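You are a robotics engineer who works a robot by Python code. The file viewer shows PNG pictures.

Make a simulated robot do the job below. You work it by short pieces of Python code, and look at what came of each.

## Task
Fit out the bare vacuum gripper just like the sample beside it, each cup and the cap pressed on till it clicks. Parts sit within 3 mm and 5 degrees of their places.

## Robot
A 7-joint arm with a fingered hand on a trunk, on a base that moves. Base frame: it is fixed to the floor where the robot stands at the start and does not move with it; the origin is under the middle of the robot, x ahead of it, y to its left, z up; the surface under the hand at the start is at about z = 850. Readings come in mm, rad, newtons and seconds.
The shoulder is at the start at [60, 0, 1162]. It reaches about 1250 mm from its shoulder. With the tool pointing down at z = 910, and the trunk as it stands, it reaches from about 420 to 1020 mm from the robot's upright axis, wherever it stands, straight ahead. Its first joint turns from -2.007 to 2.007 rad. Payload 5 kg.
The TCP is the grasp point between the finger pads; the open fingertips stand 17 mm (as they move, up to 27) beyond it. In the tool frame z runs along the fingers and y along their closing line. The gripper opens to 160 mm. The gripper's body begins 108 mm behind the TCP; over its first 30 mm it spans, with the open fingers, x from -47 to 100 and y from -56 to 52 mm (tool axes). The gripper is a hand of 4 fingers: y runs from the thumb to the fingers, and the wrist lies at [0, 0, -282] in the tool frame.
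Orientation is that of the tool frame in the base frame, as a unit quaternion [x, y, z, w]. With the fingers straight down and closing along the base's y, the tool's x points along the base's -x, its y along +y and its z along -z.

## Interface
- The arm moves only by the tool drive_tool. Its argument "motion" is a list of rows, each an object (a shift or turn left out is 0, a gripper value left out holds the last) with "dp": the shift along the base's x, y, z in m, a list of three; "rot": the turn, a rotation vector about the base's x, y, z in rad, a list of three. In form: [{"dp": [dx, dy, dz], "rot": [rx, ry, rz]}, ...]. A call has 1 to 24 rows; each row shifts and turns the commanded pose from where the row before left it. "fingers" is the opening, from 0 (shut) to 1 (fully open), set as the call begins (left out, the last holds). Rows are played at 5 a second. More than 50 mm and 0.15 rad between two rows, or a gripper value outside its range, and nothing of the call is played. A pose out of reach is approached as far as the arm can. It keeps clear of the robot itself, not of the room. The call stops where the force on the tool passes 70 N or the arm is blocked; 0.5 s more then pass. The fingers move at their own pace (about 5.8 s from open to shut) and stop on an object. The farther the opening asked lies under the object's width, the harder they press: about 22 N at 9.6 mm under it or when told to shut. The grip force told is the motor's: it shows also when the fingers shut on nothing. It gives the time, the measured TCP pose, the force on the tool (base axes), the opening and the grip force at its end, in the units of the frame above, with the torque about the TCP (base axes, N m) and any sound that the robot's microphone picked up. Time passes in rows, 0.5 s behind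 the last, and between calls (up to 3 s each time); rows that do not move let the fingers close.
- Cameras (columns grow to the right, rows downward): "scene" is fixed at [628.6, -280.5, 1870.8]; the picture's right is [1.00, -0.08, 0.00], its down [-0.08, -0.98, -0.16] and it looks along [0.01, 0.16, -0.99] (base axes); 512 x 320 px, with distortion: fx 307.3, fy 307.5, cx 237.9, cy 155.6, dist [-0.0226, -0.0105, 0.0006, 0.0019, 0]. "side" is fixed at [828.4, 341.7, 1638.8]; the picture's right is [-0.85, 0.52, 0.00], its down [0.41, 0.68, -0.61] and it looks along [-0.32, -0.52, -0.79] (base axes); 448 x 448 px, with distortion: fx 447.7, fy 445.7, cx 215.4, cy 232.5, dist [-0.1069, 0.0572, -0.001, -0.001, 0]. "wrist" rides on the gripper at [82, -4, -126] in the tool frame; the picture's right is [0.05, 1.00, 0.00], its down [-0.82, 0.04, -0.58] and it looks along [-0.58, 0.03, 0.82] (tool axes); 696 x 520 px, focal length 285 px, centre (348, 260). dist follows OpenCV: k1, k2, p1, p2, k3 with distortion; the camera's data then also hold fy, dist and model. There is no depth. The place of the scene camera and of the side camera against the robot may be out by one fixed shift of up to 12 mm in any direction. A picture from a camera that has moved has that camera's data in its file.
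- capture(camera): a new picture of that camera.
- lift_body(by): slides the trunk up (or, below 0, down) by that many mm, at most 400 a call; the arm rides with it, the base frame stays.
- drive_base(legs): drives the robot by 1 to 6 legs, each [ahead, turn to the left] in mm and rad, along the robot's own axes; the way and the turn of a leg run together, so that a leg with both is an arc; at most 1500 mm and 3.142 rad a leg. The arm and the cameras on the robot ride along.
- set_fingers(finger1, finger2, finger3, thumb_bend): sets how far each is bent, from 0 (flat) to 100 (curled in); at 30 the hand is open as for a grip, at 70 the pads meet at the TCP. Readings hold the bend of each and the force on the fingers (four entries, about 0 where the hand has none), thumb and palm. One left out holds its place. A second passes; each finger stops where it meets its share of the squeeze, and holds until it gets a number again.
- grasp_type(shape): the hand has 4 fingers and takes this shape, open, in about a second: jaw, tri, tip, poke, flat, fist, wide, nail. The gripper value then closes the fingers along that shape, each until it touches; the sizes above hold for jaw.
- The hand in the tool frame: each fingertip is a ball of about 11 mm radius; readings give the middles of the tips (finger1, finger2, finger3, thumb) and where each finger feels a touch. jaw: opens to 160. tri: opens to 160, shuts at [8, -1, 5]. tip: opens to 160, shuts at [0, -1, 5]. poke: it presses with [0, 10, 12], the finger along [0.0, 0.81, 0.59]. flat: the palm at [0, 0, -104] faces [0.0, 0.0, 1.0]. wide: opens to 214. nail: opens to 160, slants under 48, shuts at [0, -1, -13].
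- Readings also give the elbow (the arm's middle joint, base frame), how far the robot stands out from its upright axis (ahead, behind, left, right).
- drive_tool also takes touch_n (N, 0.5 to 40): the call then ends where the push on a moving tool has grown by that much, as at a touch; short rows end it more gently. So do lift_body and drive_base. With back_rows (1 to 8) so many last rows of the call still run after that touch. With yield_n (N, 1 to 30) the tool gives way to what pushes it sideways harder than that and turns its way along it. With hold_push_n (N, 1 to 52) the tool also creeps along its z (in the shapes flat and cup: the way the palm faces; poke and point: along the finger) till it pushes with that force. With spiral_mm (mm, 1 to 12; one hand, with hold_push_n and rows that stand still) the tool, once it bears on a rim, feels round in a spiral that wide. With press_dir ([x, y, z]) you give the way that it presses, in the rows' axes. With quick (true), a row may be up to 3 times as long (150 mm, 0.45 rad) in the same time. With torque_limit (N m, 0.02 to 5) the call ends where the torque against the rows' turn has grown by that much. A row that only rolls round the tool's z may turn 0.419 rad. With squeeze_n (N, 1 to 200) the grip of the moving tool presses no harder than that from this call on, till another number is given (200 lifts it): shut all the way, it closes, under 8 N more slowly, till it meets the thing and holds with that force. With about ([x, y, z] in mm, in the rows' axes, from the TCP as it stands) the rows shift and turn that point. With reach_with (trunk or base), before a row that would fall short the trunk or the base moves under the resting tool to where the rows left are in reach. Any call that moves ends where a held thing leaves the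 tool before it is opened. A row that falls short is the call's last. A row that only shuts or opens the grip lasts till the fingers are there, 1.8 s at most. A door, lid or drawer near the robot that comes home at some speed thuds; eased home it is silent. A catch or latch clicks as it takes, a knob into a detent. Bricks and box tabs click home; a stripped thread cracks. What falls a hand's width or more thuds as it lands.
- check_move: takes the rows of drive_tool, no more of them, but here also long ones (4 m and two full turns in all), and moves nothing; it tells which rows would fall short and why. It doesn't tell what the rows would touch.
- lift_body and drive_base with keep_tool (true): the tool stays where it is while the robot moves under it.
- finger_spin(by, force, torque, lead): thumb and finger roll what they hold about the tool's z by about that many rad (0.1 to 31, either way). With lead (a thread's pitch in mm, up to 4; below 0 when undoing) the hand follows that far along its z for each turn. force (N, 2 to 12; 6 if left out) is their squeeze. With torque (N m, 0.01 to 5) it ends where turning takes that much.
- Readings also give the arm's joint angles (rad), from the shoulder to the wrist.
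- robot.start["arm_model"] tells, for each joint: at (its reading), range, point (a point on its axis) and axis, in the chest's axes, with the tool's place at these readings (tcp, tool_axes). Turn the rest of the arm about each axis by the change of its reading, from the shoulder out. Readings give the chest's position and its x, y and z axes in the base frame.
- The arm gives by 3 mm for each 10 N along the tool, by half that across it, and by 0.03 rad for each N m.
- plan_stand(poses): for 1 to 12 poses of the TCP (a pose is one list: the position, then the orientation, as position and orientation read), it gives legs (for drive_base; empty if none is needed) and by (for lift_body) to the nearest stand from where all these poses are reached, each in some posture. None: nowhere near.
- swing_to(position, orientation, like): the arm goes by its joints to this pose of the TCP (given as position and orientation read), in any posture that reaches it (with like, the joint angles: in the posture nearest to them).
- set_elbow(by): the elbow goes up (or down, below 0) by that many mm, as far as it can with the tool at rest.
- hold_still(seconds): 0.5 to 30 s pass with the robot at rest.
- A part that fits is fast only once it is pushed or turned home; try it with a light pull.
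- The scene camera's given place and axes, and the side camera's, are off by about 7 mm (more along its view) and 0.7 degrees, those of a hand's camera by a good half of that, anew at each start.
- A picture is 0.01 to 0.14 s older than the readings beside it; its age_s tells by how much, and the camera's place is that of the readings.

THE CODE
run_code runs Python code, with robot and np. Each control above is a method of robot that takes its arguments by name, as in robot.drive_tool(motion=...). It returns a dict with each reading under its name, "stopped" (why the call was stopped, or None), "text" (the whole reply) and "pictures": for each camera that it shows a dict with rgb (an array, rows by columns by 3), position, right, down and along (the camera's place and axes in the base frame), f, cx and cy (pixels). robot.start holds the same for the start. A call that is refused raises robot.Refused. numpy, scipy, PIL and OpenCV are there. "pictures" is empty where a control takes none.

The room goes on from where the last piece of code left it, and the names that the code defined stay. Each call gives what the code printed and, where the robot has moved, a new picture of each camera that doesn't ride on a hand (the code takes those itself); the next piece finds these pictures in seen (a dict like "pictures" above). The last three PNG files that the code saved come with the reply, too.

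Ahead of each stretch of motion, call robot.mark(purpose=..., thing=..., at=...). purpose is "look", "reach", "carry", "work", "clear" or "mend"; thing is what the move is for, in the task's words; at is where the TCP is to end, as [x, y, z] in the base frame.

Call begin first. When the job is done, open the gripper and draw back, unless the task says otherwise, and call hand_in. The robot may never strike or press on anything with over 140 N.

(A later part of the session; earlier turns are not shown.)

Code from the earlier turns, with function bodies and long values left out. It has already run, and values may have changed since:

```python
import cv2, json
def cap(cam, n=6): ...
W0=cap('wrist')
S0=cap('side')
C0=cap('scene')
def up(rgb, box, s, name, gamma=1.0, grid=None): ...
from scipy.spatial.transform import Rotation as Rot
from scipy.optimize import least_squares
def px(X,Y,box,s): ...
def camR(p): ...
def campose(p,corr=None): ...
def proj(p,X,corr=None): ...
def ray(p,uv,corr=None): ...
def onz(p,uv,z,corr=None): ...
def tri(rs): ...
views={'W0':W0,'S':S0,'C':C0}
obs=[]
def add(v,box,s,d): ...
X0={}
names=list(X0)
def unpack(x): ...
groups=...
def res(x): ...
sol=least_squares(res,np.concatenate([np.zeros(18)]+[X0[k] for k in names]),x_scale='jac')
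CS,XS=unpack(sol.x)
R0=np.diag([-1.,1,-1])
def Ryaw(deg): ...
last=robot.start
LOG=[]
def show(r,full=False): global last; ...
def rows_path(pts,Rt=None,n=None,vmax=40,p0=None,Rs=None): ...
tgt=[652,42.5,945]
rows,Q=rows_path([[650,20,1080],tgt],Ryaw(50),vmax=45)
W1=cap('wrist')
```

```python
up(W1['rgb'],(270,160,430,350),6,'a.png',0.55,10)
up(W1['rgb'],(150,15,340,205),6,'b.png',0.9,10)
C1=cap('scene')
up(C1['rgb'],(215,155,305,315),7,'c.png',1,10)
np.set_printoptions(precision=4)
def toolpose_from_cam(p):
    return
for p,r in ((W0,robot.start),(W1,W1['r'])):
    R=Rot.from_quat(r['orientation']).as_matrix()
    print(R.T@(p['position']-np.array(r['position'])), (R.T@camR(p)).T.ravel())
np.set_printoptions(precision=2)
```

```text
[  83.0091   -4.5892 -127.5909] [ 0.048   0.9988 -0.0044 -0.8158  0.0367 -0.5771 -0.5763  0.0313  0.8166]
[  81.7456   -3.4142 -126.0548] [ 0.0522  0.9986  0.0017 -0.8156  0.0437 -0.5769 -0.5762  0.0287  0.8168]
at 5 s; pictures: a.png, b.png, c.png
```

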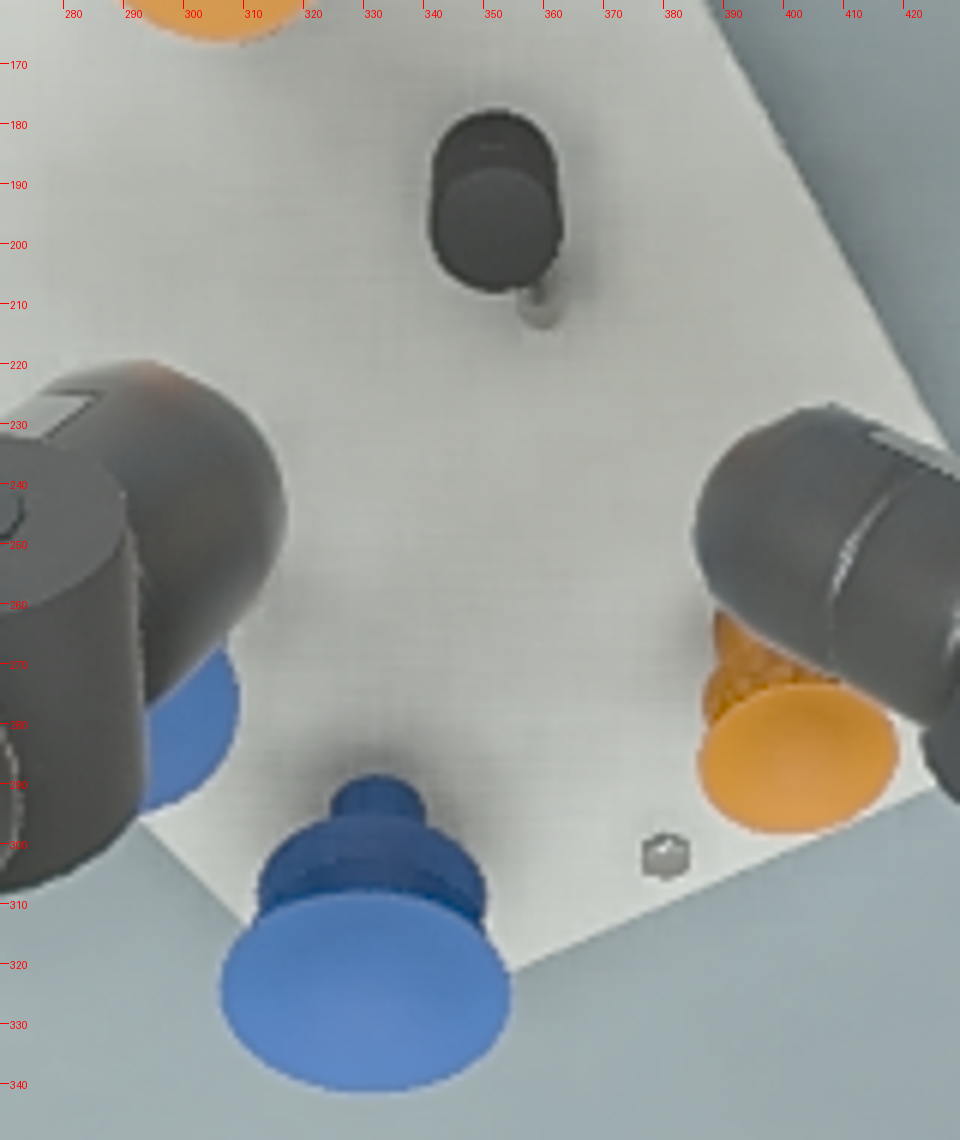

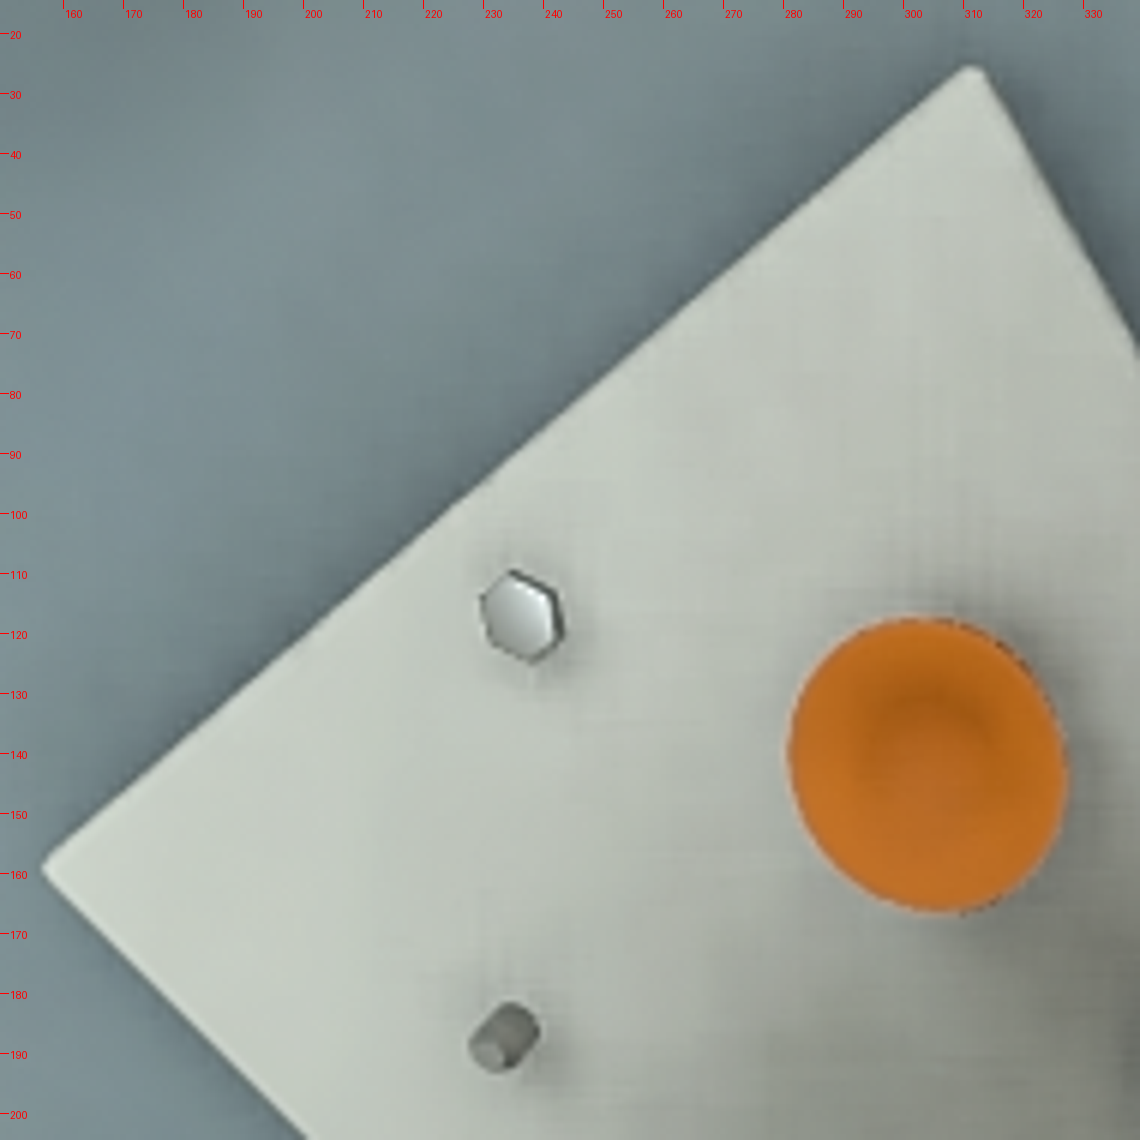

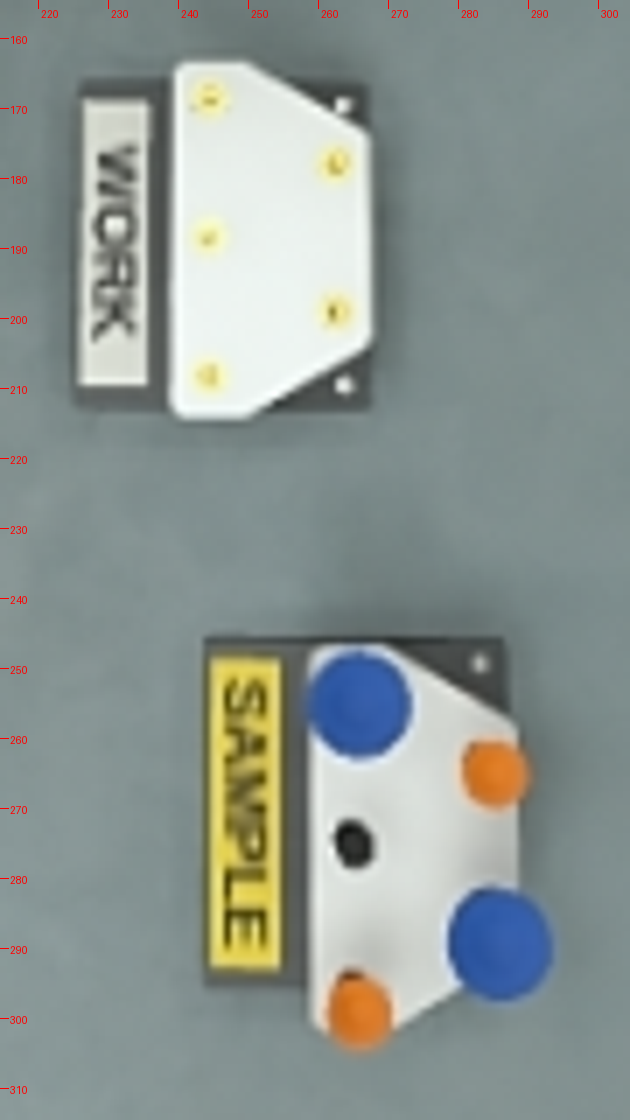

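```python
views['W1']=W1
add('W1',(270,160),6,{'K':(497,229),'B2':(366,990),'O2':(798,757),'tsL':(665,857)})
add('W1',(150,15),6,{'tNR':(975,61),'tFR':(38,867),'tsR':(520,617),'O1':(927,768)})
add('C',(215,155),7,{'NR':(209,376),'wl1':(79,386),'sNL':(359,705),'sFL':(495,773),'sNM':(355,847),'sFR':(500,944),'sNR':(360,1015),'sl1':(211,967),'sl2':(212,658),'sl3':(280,659)})
def bundle(verbose=True, extra=None):
    global names,CS,XS,VC
    ks=sorted({k for _,k,_ in obs}); X0={}
    for k in ks:
        rs=[ray(views[v],uv) for v,kk,uv in obs if kk==k]
        if len(rs)>1: X0[k]=XS.get(k,tri(rs))
    names=list(X0); wv=[v for v in views if v[0]=='W']; n0=18+6*len(wv)
    def unp(x):
        cs={'W':x[0:6],'S':x[6:12],'C':x[12:18]}
        dv={v:x[18+6*i:24+6*i] for i,v in enumerate(wv)}
        return cs,dv,{k:x[n0+3*i:n0+3+3*i] for i,k in enumerate(names)}
    byv={v:[(k,uv) for vv,k,uv in obs if vv==v and k in X0] for v in views}
    def res(x):
        cs,dv,Xs=unp(x); r=[]
        for v,l in byv.items():
            if l: r+=list(((proj(views[v],np.array([Xs[k] for k,_ in l]),cs[v[0]]+dv.get(v,0))-np.array([u for _,u in l]))/0.3).ravel())
        for c,(sp,sr) in {'W':(2.5,0.005),'S':(8,0.009),'C':(8,0.009)}.items(): r+=list(cs[c][:3]/sp)+list(cs[c][3:]/sr)
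        for v in wv: r+=list(dv[v][:3]/0.5)+list(dv[v][3:]/0.0015)
        for g in groups:
            z=np.array([Xs[k][2] for k in g if k in Xs]); r+=list((z-z.mean())/0.2)
        if extra: r+=list(extra(cs,dv,Xs))
        return np.array(r)
    sol=least_squares(res,np.concatenate([np.zeros(n0)]+[X0[k] for k in names]),x_scale='jac')
    CS,dv,XS=unp(sol.x); VC={v:CS['W']+dv[v] for v in wv}
    cov=np.linalg.inv(sol.jac.T@sol.jac); sd=np.sqrt(np.diag(cov))
    print('cost',sol.cost,len(sol.fun)-len(sol.x))
    for i,c in enumerate(CS): print(c,CS[c][:3],CS[c][3:]*1000, 'sd',sd[6*i:6*i+3],sd[6*i+3:6*i+6]*1000)
    for v in wv: print(v,dv[v][:3],dv[v][3:]*1000)
    for i,k in enumerate(names):
        if verbose or k[0].isupper(): print(k,XS[k],sd[n0+3*i:n0+3*i+3])
bundle()
R=Rot.from_quat(last['orientation']).as_matrix()
tcp=W1['position']-R@np.array([82,-4,-126.])
for q in ([0.2,-0.45,5.3],[0.4,28.1,6.2],[0,-31,4.4]): print(q,proj(W1,tcp+R@q),proj(W1,tcp+R@q,CS['W']))
```

```text
cost 20.513444783806893 119
W [-2.56  2.25  0.46] [ 2.56 -2.72  0.52] sd [1.7  1.88 2.22] [3.17 2.67 2.97]
S [ 7.86 -2.98 -3.07] [-5.88  5.63  2.86] sd [3.58 3.54 3.64] [3.55 3.57 3.45]
C [-5.28 -7.3  14.89] [ 4.51  2.8  -4.91] sd [4.42 3.75 3.15] [3.59 4.49 3.55]
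W0 [-0.12  0.01  0.  ] [ 0.06 -0.27 -0.36]
W1 [0.02 0.07 0.02] [0.17 0.03 0.4 ]
B1 [725.25  49.63 904.23] [2.21 2.04 2.68]
B2 [730.96 114.68 904.2 ] [2.24 2.13 2.67]
FL [ 709.75 -188.11  915.84] [2.12 1.79 2.7 ]
FR [ 704.   -251.91  915.86] [2.14 1.81 2.7 ]
K [651.15  40.1  884.16] [1.95 1.83 2.74]
NL [ 657.33 -155.4   915.86] [1.94 1.67 2.7 ]
NM [ 651.99 -215.22  915.86] [1.95 1.67 2.7 ]
NR [ 646.71 -274.85  915.85] [1.98 1.7  2.7 ]
O1 [649.87  -8.88 896.51] [1.91 1.73 2.68]
O2 [661.26 120.97 896.46] [2.05 2.03 2.68]
sFL [ 748.06 -442.71  948.41] [2.5  2.16 2.8 ]
sFR [ 741.57 -506.55  956.04] [2.58 2.28 2.77]
sNL [ 695.03 -409.91  956.05] [2.28 1.98 2.77]
sNM [ 689.66 -469.6   935.85] [2.38 2.1  2.9 ]
sNR [ 684.32 -529.98  948.37] [2.46 2.21 2.81]
sl1 [ 626.7  -530.17  862.81] [2.4  2.06 2.85]
sl2 [ 638.44 -399.13  862.76] [2.19 1.85 2.84]
sl3 [ 669.1  -402.27  862.74] [2.28 1.92 2.84]
ssNL [ 684.83 -405.35  864.92] [2.32 1.96 2.84]
tFL [769.9  156.32 863.86] [2.46 2.33 2.76]
tFR [750.69 -62.95 863.93] [2.26 1.93 2.76]
tNL [630.64 167.91 863.89] [2.1  2.1  2.76]
tNR [611.35 -50.51 863.84] [1.8  1.61 2.75]
tsL [699.18 150.63 866.52] [2.2  2.18 2.77]
tsR [682.15 -45.19 867.03] [2.04 1.77 2.9 ]
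wb2 [ 599.15 -135.48  861.01] [1.82 1.6  2.88]
wl1 [ 589.05 -274.99  862.82] [1.89 1.6  2.84]
wl2 [ 600.99 -144.13  862.77] [1.82 1.59 2.84]
wl3 [ 631.15 -147.13  862.76] [1.91 1.64 2.84]
wsFL [ 720.42 -157.23  864.97] [2.2  1.92 2.84]
wsFR [ 708.94 -284.47  864.95] [2.26 1.87 2.84]
wsNL [ 646.71 -150.61  864.97] [1.96 1.68 2.83]
[0.2, -0.45, 5.3] [347.08 243.65] [352.57 240.18]
[0.4, 28.1, 6.2] [399.15 244.83] [404.77 241.37]
[0, -31, 4.4] [290.29 242.28] [295.69 238.81]
at 5 s; pictures: none, as the robot has not moved
```

```python
from scipy.ndimage import map_coordinates, gaussian_filter
def radial_edges(img,c,angs,r0,r1):
    g=img.astype(float); out=[]
    for a in np.radians(angs):
        rr=np.arange(r0,r1,0.1); xs=c[0]+rr*np.cos(a); ys=c[1]+rr*np.sin(a)
        v=np.stack([map_coordinates(g[...,k],[ys,xs],order=1) for k in range(3)],1)
        d=np.linalg.norm(np.gradient(gaussian_filter(v,(6,0)),axis=0),axis=1); i=np.argmax(d); out.append((xs[i],ys[i]))
    return np.array(out)
def circ(pts):
    s=least_squares(lambda x:np.linalg.norm(pts-x[:2],axis=1)-x[2],np.r_[pts.mean(0),10],loss='soft_l1',f_scale=0.2); return s.x,np.std(s.fun)
for rng in ((120,270),(135,250)):
    print('finger',circ(radial_edges(W1['rgb'],(402,247),np.arange(*rng,5),10,26)))
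for rng in ((-85,50),(-70,40)):
    print('thumb',circ(radial_edges(W1['rgb'],(296,244),np.arange(*rng,5),14,30)))
up(W1['rgb'],(230,200,480,320),5,'a.png',0.5,10)
```

```text
finger (array([404.63, 248.2 ,  19.36]), np.float64(1.0261269869427418))
finger (array([404.22, 248.06,  18.97]), np.float64(0.13689079274086852))
thumb (array([293.39, 244.76,  23.59]), np.float64(0.2558706902577229))
thumb (array([294.36, 244.52,  22.69]), np.float64(0.15421258999576654))
at 5 s; pictures: a.png
```

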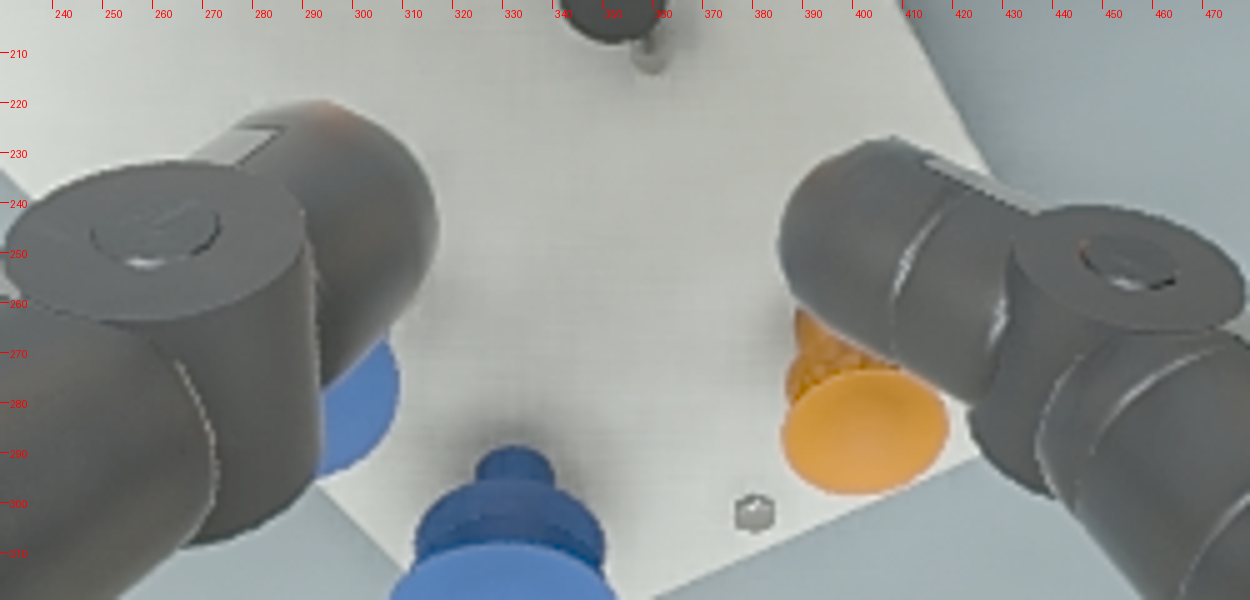

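```python
TC={'position':np.array([82,-4,-126.]),'right':np.array([0.050,0.9987,0.0]),'down':np.array([-0.8157,0.0408,-0.577]),'along':np.array([-0.5763,0.0289,0.8167]),'f':284.6,'cx':348.,'cy':260.}
tipobs=[([0.1,28.1,6.3],(404.2,248.1)),([0,-31,4.4],(294.4,244.5))]
def ex(cs,dv,Xs):
    return np.concatenate([(proj(TC,np.array(q,float),cs['W'])-uv)/1.2 for q,uv in tipobs])
bundle(True,ex)
for q,uv in tipobs: print(proj(TC,np.array(q,float),CS['W']),uv)
def toolpose(p):
    R=camR(p)@camR(TC).T; return p['position']-R@TC['position'],R
print(toolpose(W1))
def rim(p,corr,c,angs,r0,r1,z):
    e=radial_edges(p['rgb'],c,angs,r0,r1); return circ(np.array([onz(p,u,z,corr)[:2] for u in e]))
print('O1',rim(W1,VC['W1'],(304,142.5),np.arange(0,360,10),18,30,XS['O1'][2]))
print('O2',rim(W1,VC['W1'],(402.5,285.7),np.arange(-20,190,10),8,22,XS['O2'][2]))
print('B2',rim(W1,VC['W1'],(330.5,324.5),np.arange(-20,200,10),12,30,XS['B2'][2]))
print('K',rim(W1,VC['W1'],(352.3,197.7),np.arange(0,180,10),7,15,XS['K'][2]))
print('Kbot',rim(W1,VC['W1'],(352,187),np.arange(190,355,10),6,15,XS['tNR'][2]))
```

```text
cost 22.34711997645774 123
W [-1.94 -0.86  1.44] [ 2.7  -4.1   0.85] sd [0.55 0.65 1.6 ] [3.07 2.3  2.45]
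S [ 8.19 -2.77  1.68] [-5.55  6.3   3.74] sd [3.05 3.37 2.44] [3.51 3.44 2.87]
C [-6.68 -6.94 19.12] [ 3.51  2.43 -3.74] sd [4.3  3.53 1.81] [3.52 4.4  2.89]
W0 [-0.24  0.05  0.06] [-0.13 -0.6  -0.35]
W1 [0.14 0.16 0.  ] [0.03 0.19 0.52]
B1 [723.34  48.12 902.21] [1.18 1.28 1.9 ]
B2 [729.1  112.99 902.18] [1.14 1.34 1.88]
FL [ 707.62 -188.86  914.11] [1.23 0.88 1.91]
FR [ 701.83 -252.47  914.13] [1.31 0.83 1.91]
K [649.43  38.68 882.28] [0.97 1.1  1.96]
NL [ 655.37 -156.19  914.13] [1.1  0.85 1.91]
NM [ 649.99 -215.82  914.13] [1.16 0.79 1.91]
NR [ 644.67 -275.27  914.13] [1.23 0.76 1.91]
O1 [648.1  -10.13 894.58] [0.95 0.95 1.89]
O2 [659.6  119.28 894.5 ] [1.01 1.32 1.88]
sFL [ 745.6  -442.79  946.66] [1.73 0.95 2.06]
sFR [ 739.08 -506.5   954.28] [1.82 1.05 2.03]
sNL [ 692.73 -409.99  954.29] [1.53 0.86 2.02]
sNM [ 687.31 -469.58  934.13] [1.66 0.99 2.18]
sNR [ 681.93 -529.83  946.63] [1.74 1.09 2.06]
sl1 [ 624.43 -530.06  861.2 ] [1.75 1.07 2.05]
sl2 [ 636.28 -399.29  861.16] [1.51 0.87 2.05]
sl3 [ 666.87 -402.46  861.14] [1.56 0.89 2.05]
ssNL [ 682.56 -405.55  863.3 ] [1.6  0.92 2.06]
tFL [767.99 154.5  862.09] [1.33 1.53 1.97]
tFR [748.58 -64.16 862.16] [1.24 1.05 1.97]
tNL [629.11 166.21 862.12] [1.14 1.46 1.97]
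tNR [609.67 -51.59 862.08] [0.94 0.88 1.96]
tsL [697.47 148.86 864.55] [1.11 1.44 2.  ]
tsR [680.25 -46.36 865.27] [1.09 0.96 2.16]
wb2 [ 597.38 -136.31  859.36] [1.06 0.89 2.1 ]
wl1 [ 587.15 -275.39  861.22] [1.22 0.77 2.04]
wl2 [ 599.2  -144.95  861.17] [1.06 0.86 2.04]
wl3 [ 629.28 -147.97  861.16] [1.11 0.87 2.04]
wsFL [ 718.31 -158.12  863.35] [1.31 1.06 2.06]
wsFR [ 706.72 -284.98  863.33] [1.46 0.88 2.06]
wsNL [ 644.8  -151.45  863.34] [1.14 0.89 2.05]
[404.19 247.16] (404.2, 248.1)
[294.49 244.68] (294.4, 244.5)
(array([651.44,  40.54, 946.74]), array([[-0.65, -0.76, -0.  ],
       [-0.76,  0.65, -0.  ],
       [ 0.  , -0.  , -1.  ]]))
O1 (array([648.28,  -9.92,  13.56]), np.float64(0.15236667087681008))
O2 (array([659.1 , 119.15,  14.18]), np.float64(0.7423974158634697))
B2 (array([730.19, 114.04,  21.12]), np.float64(0.16379460422446948))
K (array([649.51,  38.86,   7.83]), np.float64(0.10718625671119564))
Kbot (array([649.83,  39.11,   7.92]), np.float64(0.0692247758852995))
at 5 s; pictures: none, as the robot has not moved
```

```python
def look(name=None,n=6):
    p=cap('wrist',n); p['r']=last; p['tcp'],p['R']=toolpose(p)
    if name: views[name]=p
    print('tcp(cam)',p['tcp'],'read',last['position'],'tool z',p['R'][:,2]*1000,'yaw',np.degrees(np.arctan2(-p['R'][1,0],-p['R'][0,0])).round(2))
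    global cur; cur=p
    return p
W1['tcp'],W1['R']=toolpose(W1); cur=W1
tgt=[649.3,39.1,882]
rows,Q=rows_path([tgt],None,n=6,p0=cur['tcp'])
robot.mark(purpose='reach',thing='the cap',at=tgt)
show(robot.drive_tool(motion=rows,fingers=28/160))
W2=look('W2')
up(W2['rgb'],(250,150,450,330),6,'a.png',0.55,10)
```

```text
{'stopped': None, 'time_s': 6.5, 'position': [649.8, 40.4, 881.3], 'orientation': [-0.42, 0.908, 0.0, -0.001], 'wrist_force': [0.5, -0.2, -0.4], 'ft_torque': [0.0, 0.0, 0.0], 'grip_width': 27.8, 'grasp_force': 0.2, 'bend': [2.0, 63.0, 2.0, 63.0], 'finger forces': [0.0, 0.0, 0.1, 0.0, 0.0, 0.0], 'fingertips': [[30.5, 124.8, -14.5], [-0.1, 23.4, 6.6], [-29.7, 125.0, -15.2], [-0.3, -26.9, 4.1]], "joints allow a turn about the tool's z of": [6.283, -1.571]}
tcp(cam) [649.67  39.2  880.78] read [649.8, 40.4, 881.3] tool z [    0.02    -0.28 -1000.  ] yaw 49.71
at 6 s; pictures: scene, side, a.png
```

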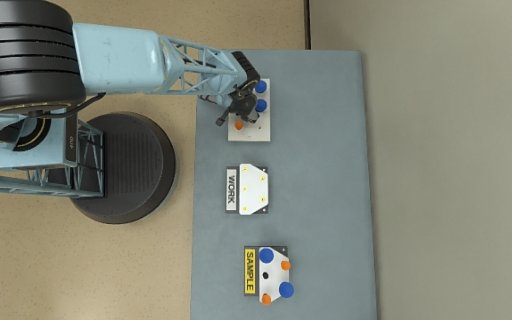

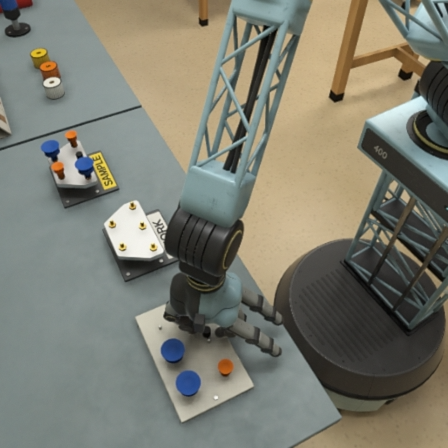

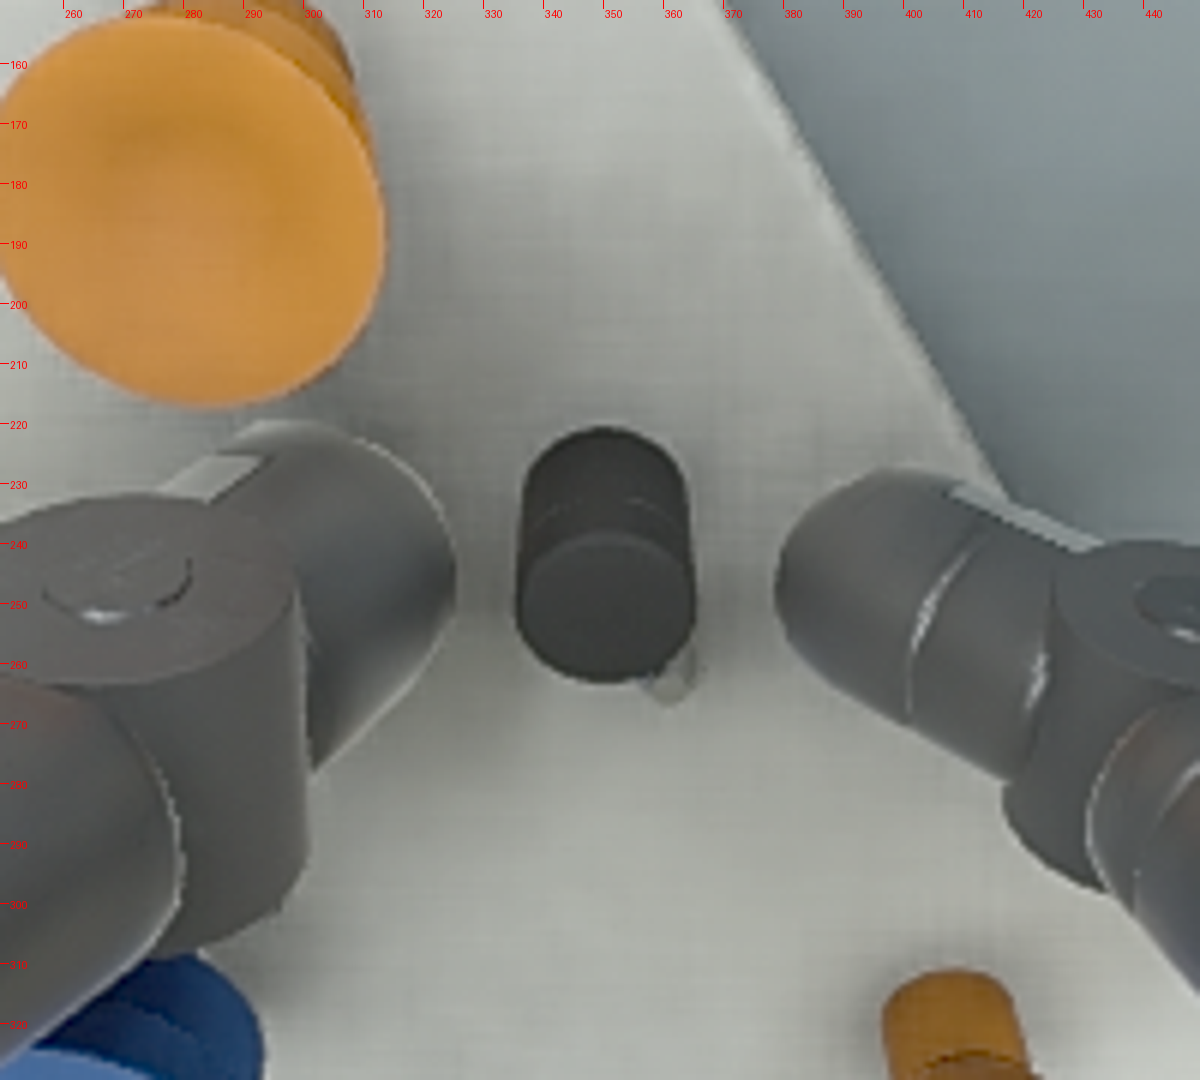

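```python
def fitcircle3d(p,corr,C,rad,angs,w=3.0,it=2,fixr=False,normal=None):
    # edge search along the normals of a projected level circle; returns centre xy and radius on that level
    C=np.array(C,float); g=p['rgb'].astype(float)
    for _ in range(it):
        pts=[]; c2=proj(p,C,corr)
        for a in np.radians(np.arange(0,360,6)):
            u=proj(p,C+rad*np.array([np.cos(a),np.sin(a),0]),corr); u2=proj(p,C+rad*np.array([np.cos(a+.01),np.sin(a+.01),0]),corr)
            ia=np.degrees(np.arctan2(*(u-c2)[::-1]))
            if not any((ia-lo)%360<=(hi-lo) for lo,hi in angs): continue
            t=(u2-u)/np.linalg.norm(u2-u); nrm=np.array([t[1],-t[0]]); ss=np.arange(-w-1,w+1,0.1)
            v=np.stack([map_coordinates(g[...,k],[u[1]+ss*nrm[1],u[0]+ss*nrm[0]],order=1) for k in range(3)],1)
            d=np.linalg.norm(np.gradient(gaussian_filter(v,(6,0)),axis=0),axis=1); d[:10]=0; d[-10:]=0
            pts.append(onz(p,u+ss[np.argmax(d)]*nrm,C[2],corr)[:2])
        pts=np.array(pts)
        s=least_squares(lambda x:np.linalg.norm(pts-x[:2],axis=1)-(rad if fixr else x[2]),np.r_[C[:2],rad],loss='cauchy',f_scale=0.15)
        C[:2]=s.x[:2]; rad=rad if fixr else s.x[2]; w=2
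    return C,round(float(rad),2),round(float(np.median(np.abs(s.fun))),3)
for nm,p in (('W1',W1),('W2',W2)):
    print(nm,'K',fitcircle3d(p,CS['W'],XS['K'],7.9,[(0,35),(75,180)]))
    print(nm,'Kb',fitcircle3d(p,CS['W'],XS['K']-[0,0,20.2],7.9,[(190,350)]))
    print(nm,'O1',fitcircle3d(p,CS['W'],XS['O1'],13.5,[(0,360)]))
    print(nm,'O2',fitcircle3d(p,CS['W'],XS['O2'],13.5,[(-40,240)]))
    print(nm,'B2',fitcircle3d(p,CS['W'],XS['B2'],21,[(0,360)]))
up(W2['rgb'],(0,0,696,520),2,'a.png',0.8,50)
up(W2['rgb'],(240,290,460,430),6,'b.png',0.6,10)
```

```text
W1 K (array([649.51,  38.57, 882.28]), 7.87, 0.066)
W1 Kb (array([649.92,  38.85, 862.08]), 7.91, 0.075)
W1 O1 (array([648.4 , -10.13, 894.58]), 13.53, 0.06)
W1 O2 (array([659.81, 119.52, 894.5 ]), 13.48, 0.122)
W1 B2 (array([730.02, 113.71, 902.18]), 21.12, 0.136)
W2 K (array([649.8 ,  37.49, 882.28]), 7.87, 0.045)
W2 Kb (array([650.33,  38.11, 862.08]), 7.9, 0.055)
W2 O1 (array([648.68, -10.77, 894.58]), 13.51, 0.043)
W2 O2 (array([660.11, 118.03, 894.5 ]), 13.42, 0.112)
W2 B2 (array([730.01, 112.42, 902.18]), 21.09, 0.117)
at 6 s; pictures: a.png, b.png
```

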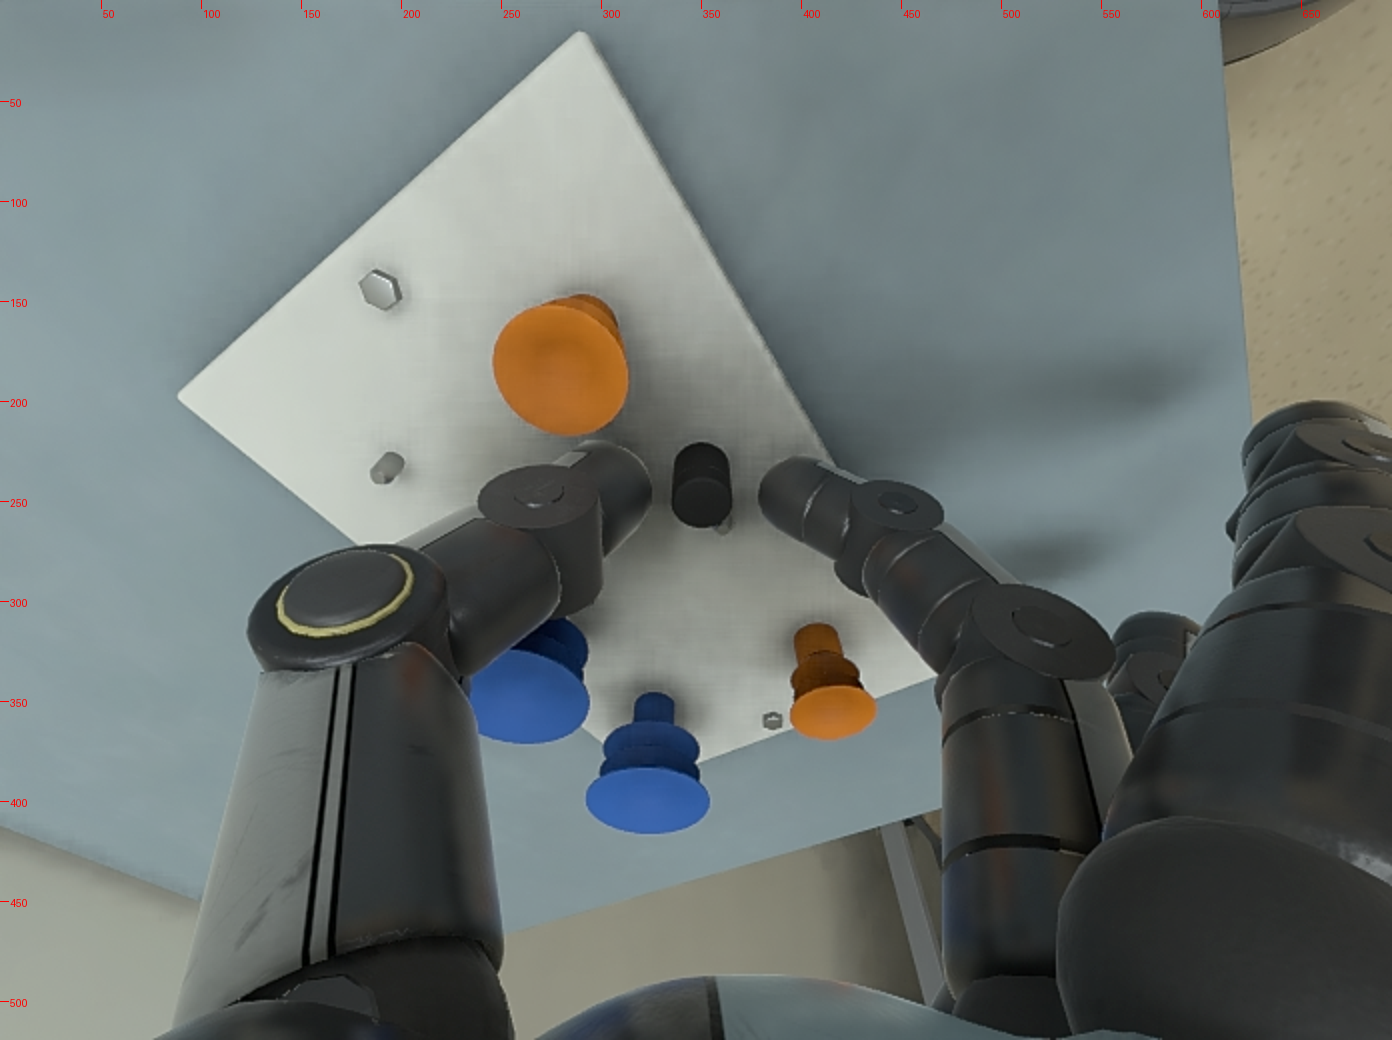

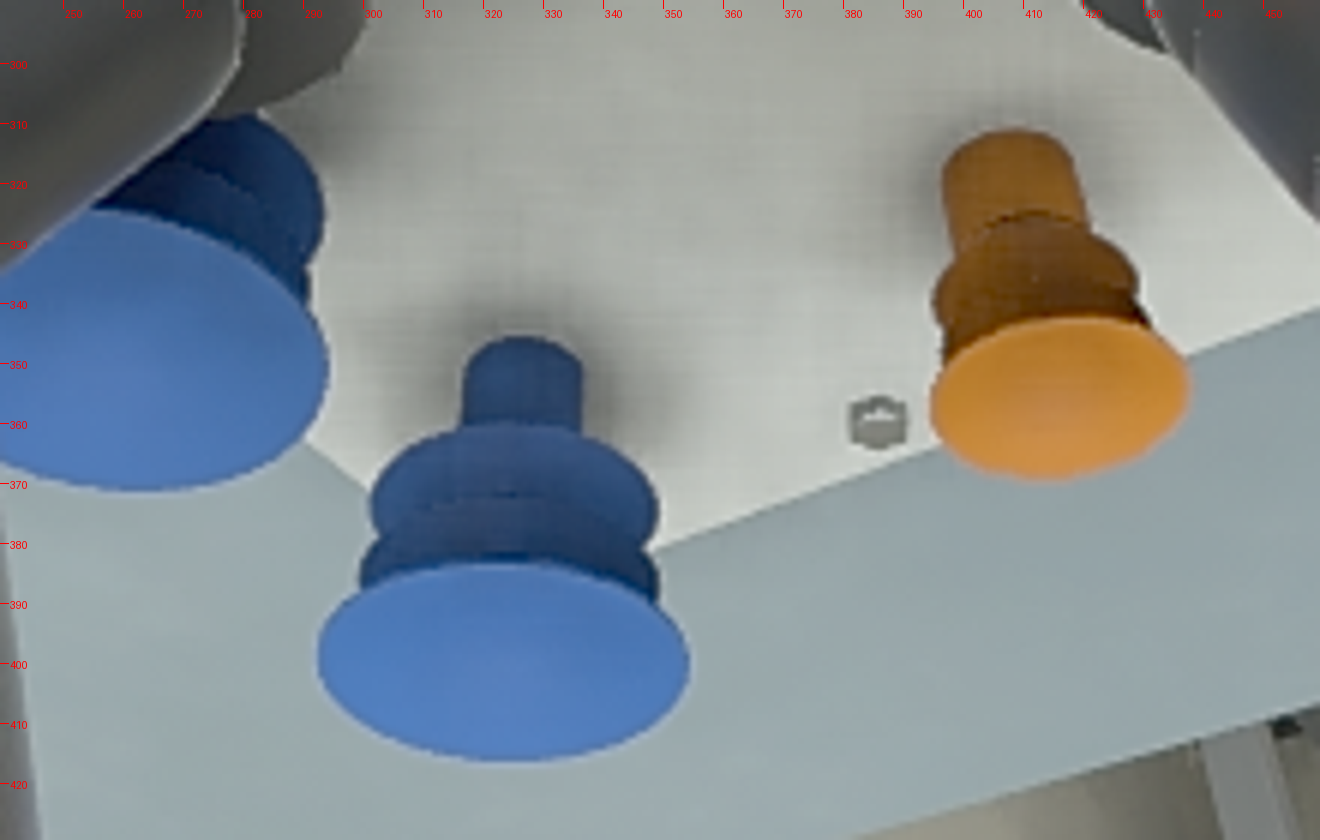

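```python
d=cur['R']@np.array([1.0,-0.6,0])/1000
Z={'dp':[0,0,0]}
show(robot.drive_tool(motion=[{'dp':d.tolist()}]+[Z]*4,fingers=0.0))
W3=look()
up(W3['rgb'],(270,190,430,310),7,'a.png',0.55,10)
def TCv(p): q=dict(TC); q['rgb']=p['rgb']; return q
print(fitcircle3d(TCv(W3),CS['W'],[0,-0.5,-1.5],7.9,[(20,35),(75,160)]))
print(fitcircle3d(TCv(W3),CS['W'],[0,-0.5,18.7],7.9,[(200,340)]))
```

```text
{'stopped': None, 'time_s': 7.9, 'position': [648.8, 38.6, 881.4], 'orientation': [-0.42, 0.908, 0.0, -0.001], 'wrist_force': [0.3, 0.6, -0.3], 'mean force': [0.07, -0.13, 0.18], 'ft_torque': [0.02, 0.01, -0.01], 'grip_width': 12.3, 'grasp_force': 21.9, 'bend': [10.0, 68.0, 10.0, 67.0], 'finger forces': [0.0, 18.5, 0.0, 0.1, 18.8, 0.0], 'fingertips': [[30.1, 115.2, -8.1], [-0.2, 14.9, 6.7], [-31.1, 116.3, -7.8], [0.1, -17.7, 3.2]], 'touch': [None, [-1.3, 8.0, 6.0], None, [-0.3, -8.3, 4.0]], "joints allow a turn about the tool's z of": [6.283, -1.571]}
tcp(cam) [647.72  39.55 882.6 ] read [648.8, 38.6, 881.4] tool z [   -0.1    -1.5 -1000. ] yaw 49.83
(array([-0.43, -0.29, -1.5 ]), 8.11, 0.066)
(array([-1.39, -0.97, 18.7 ]), 8.04, 0.055)
at 8 s; pictures: scene, side, a.png
```

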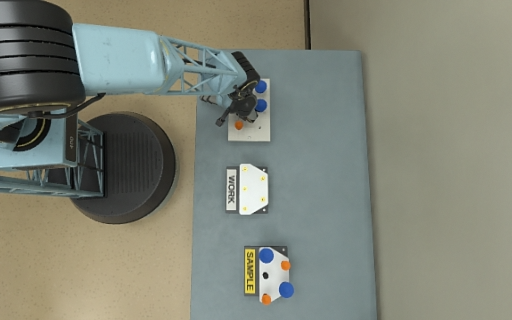

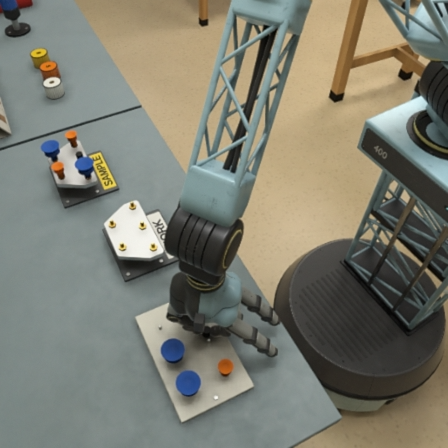

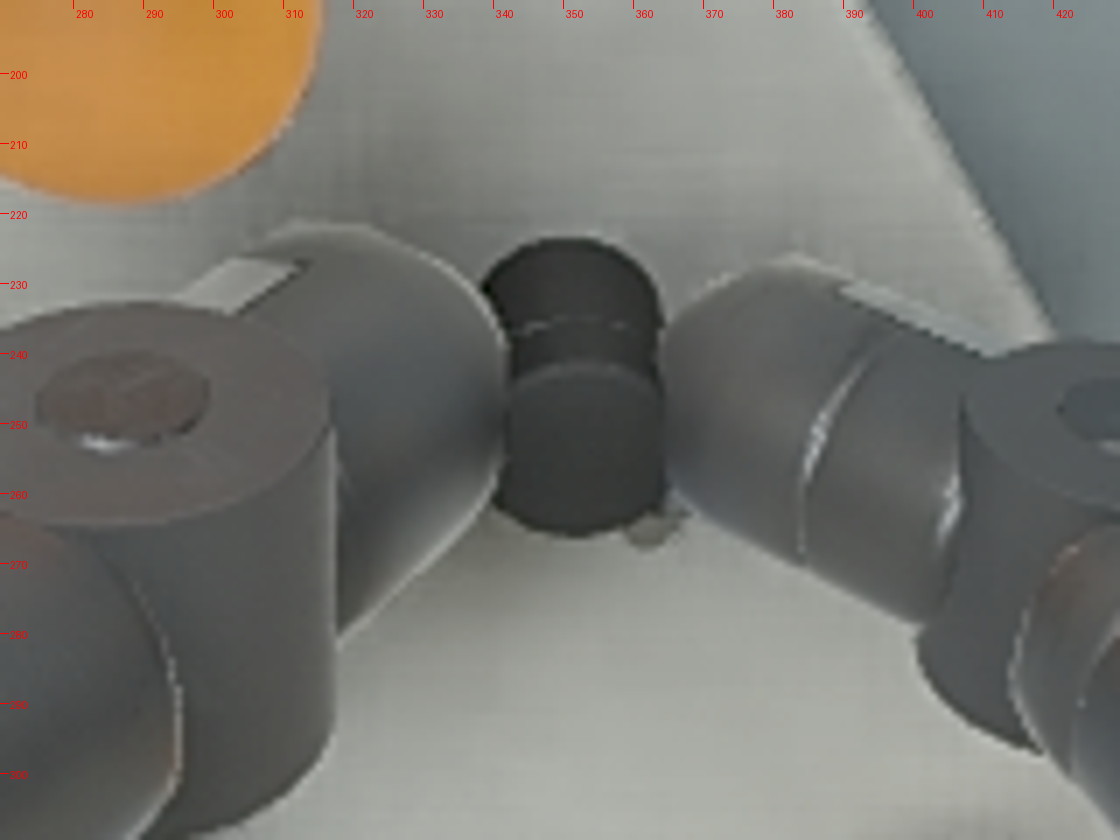

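```python
def pnow(): return (cur['tcp']+np.array(last['position']))/2
off=Ryaw(49.8)@np.array([-1.0,-0.9,0])
tgt=np.array([650.0,-215.8,965])-off
rows,Q=rows_path([[649,39,1000],[649,-150,990],tgt],None,p0=[649.2,38.6,881.4],vmax=36)
robot.mark(purpose='carry',thing='the cap',at=[tgt[0],tgt[1],933])
show(robot.drive_tool(motion=rows))
W4=look('W4')
up(W4['rgb'],(0,0,696,520),2,'b.png',0.8,50)
up(W4['rgb'],(290,170,410,290),9,'a.png',0.6,10)
print(fitcircle3d(TCv(W4),CS['W'],[0,-0.5,-1.5],7.9,[(40,140)]))
print(fitcircle3d(TCv(W4),CS['W'],[-1,-0.5,18.7],7.9,[(200,340)]))
for k in ['NR','NM','NL','FR','FL']: print(k,proj(W4,XS[k],CS['W']))
```

```text
{'stopped': None, 'time_s': 11.0, 'position': [649.9, -217.3, 965.5], 'orientation': [-0.42, 0.908, 0.002, 0.001], 'wrist_force': [0.5, 0.4, 0.1], 'ft_torque': [-0.01, 0.01, -0.02], 'grip_width': 11.8, 'grasp_force': 22.7, 'bend': [27.0, 68.0, 27.0, 67.0], 'finger forces': [0.0, 18.9, 0.0, 0.0, 19.0, 0.1], 'fingertips': [[29.9, 94.7, 4.2], [-0.2, 14.9, 6.7], [-30.0, 94.7, 4.6], [0.1, -17.7, 3.2]], 'touch': [None, [-0.7, 8.4, 5.3], None, [-0.3, -8.4, 4.2]], "joints allow a turn about the tool's z of": [6.283, -1.047]}
tcp(cam) [ 647.72 -216.38  964.8 ] read [649.9, -217.3, 965.5] tool z [   2.95    2.3  -999.99] yaw 49.82
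(array([-1.13, -0.34, -1.5 ]), 7.34, 0.043)
(array([-1.24, -0.87, 18.7 ]), 7.87, 0.056)
NR [293.99 131.23]
NM [349.74 212.1 ]
NL [390.86 271.84]
FR [256.12 215.28]
FL [312.24 277.57]
at 11 s; pictures: scene, side, b.png, a.png
```

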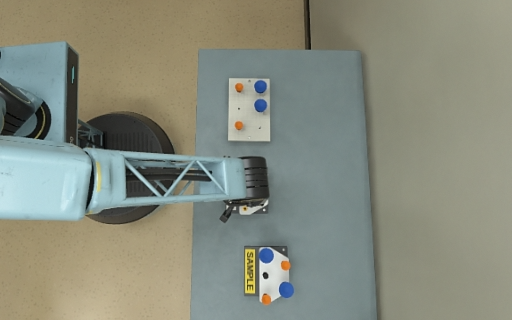

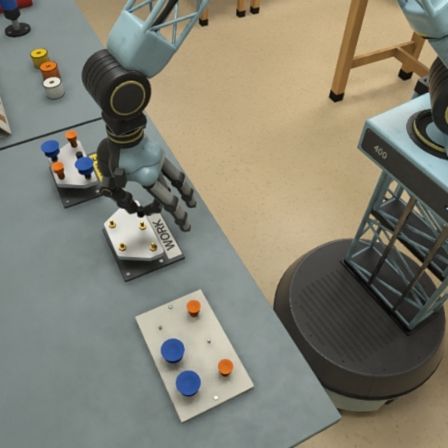

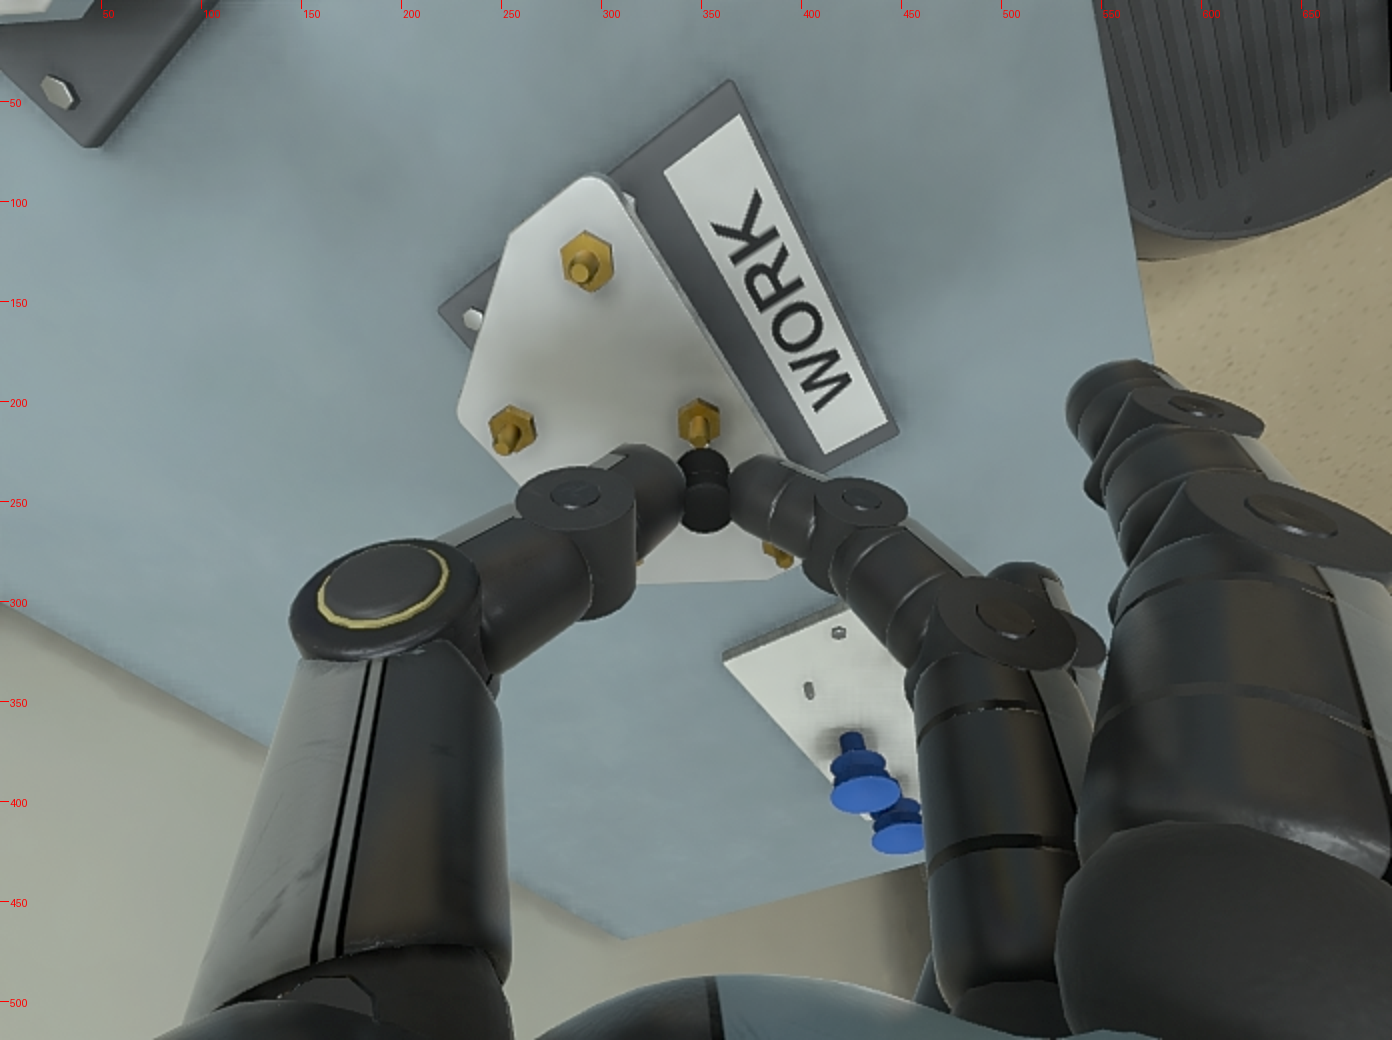

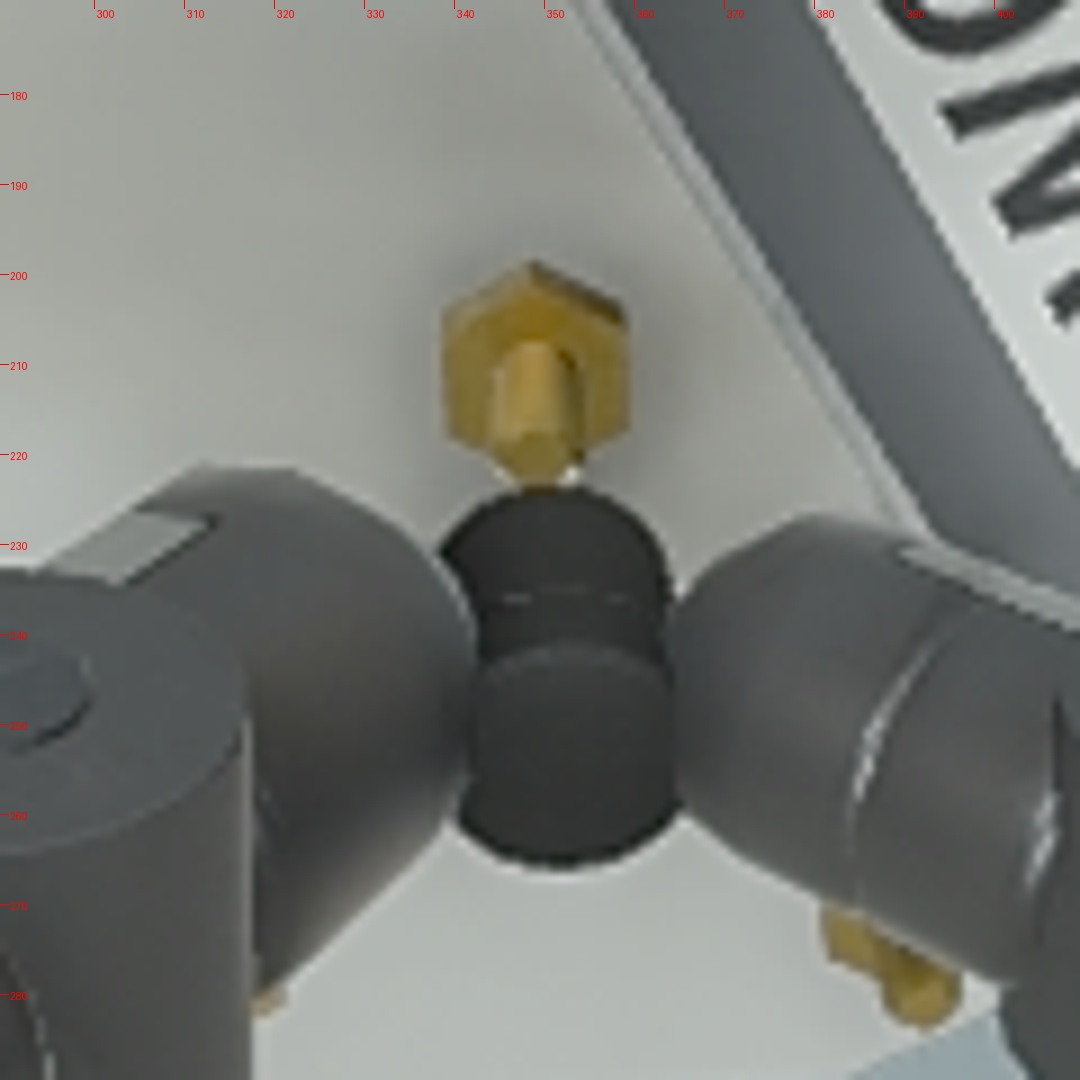

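```python
c=robot.capture(camera='wrist'); print(c['text'],c['taken'])
p=c['pictures']['wrist']; print(p['position'],W4['position'])
up(p['rgb'],(0,0,696,520),1,'b.png',0.8,50)
up(W4['rgb'],(225,100,375,240),8,'a.png',0.8,10)
up(W4['rgb'],(320,30,470,430),3,'c.png',0.8,10)
```

```text
taken 
[ 597.5 -281.9 1090.5] [ 597.5 -281.9 1090.5]
at 11 s; pictures: b.png, a.png, c.png
```

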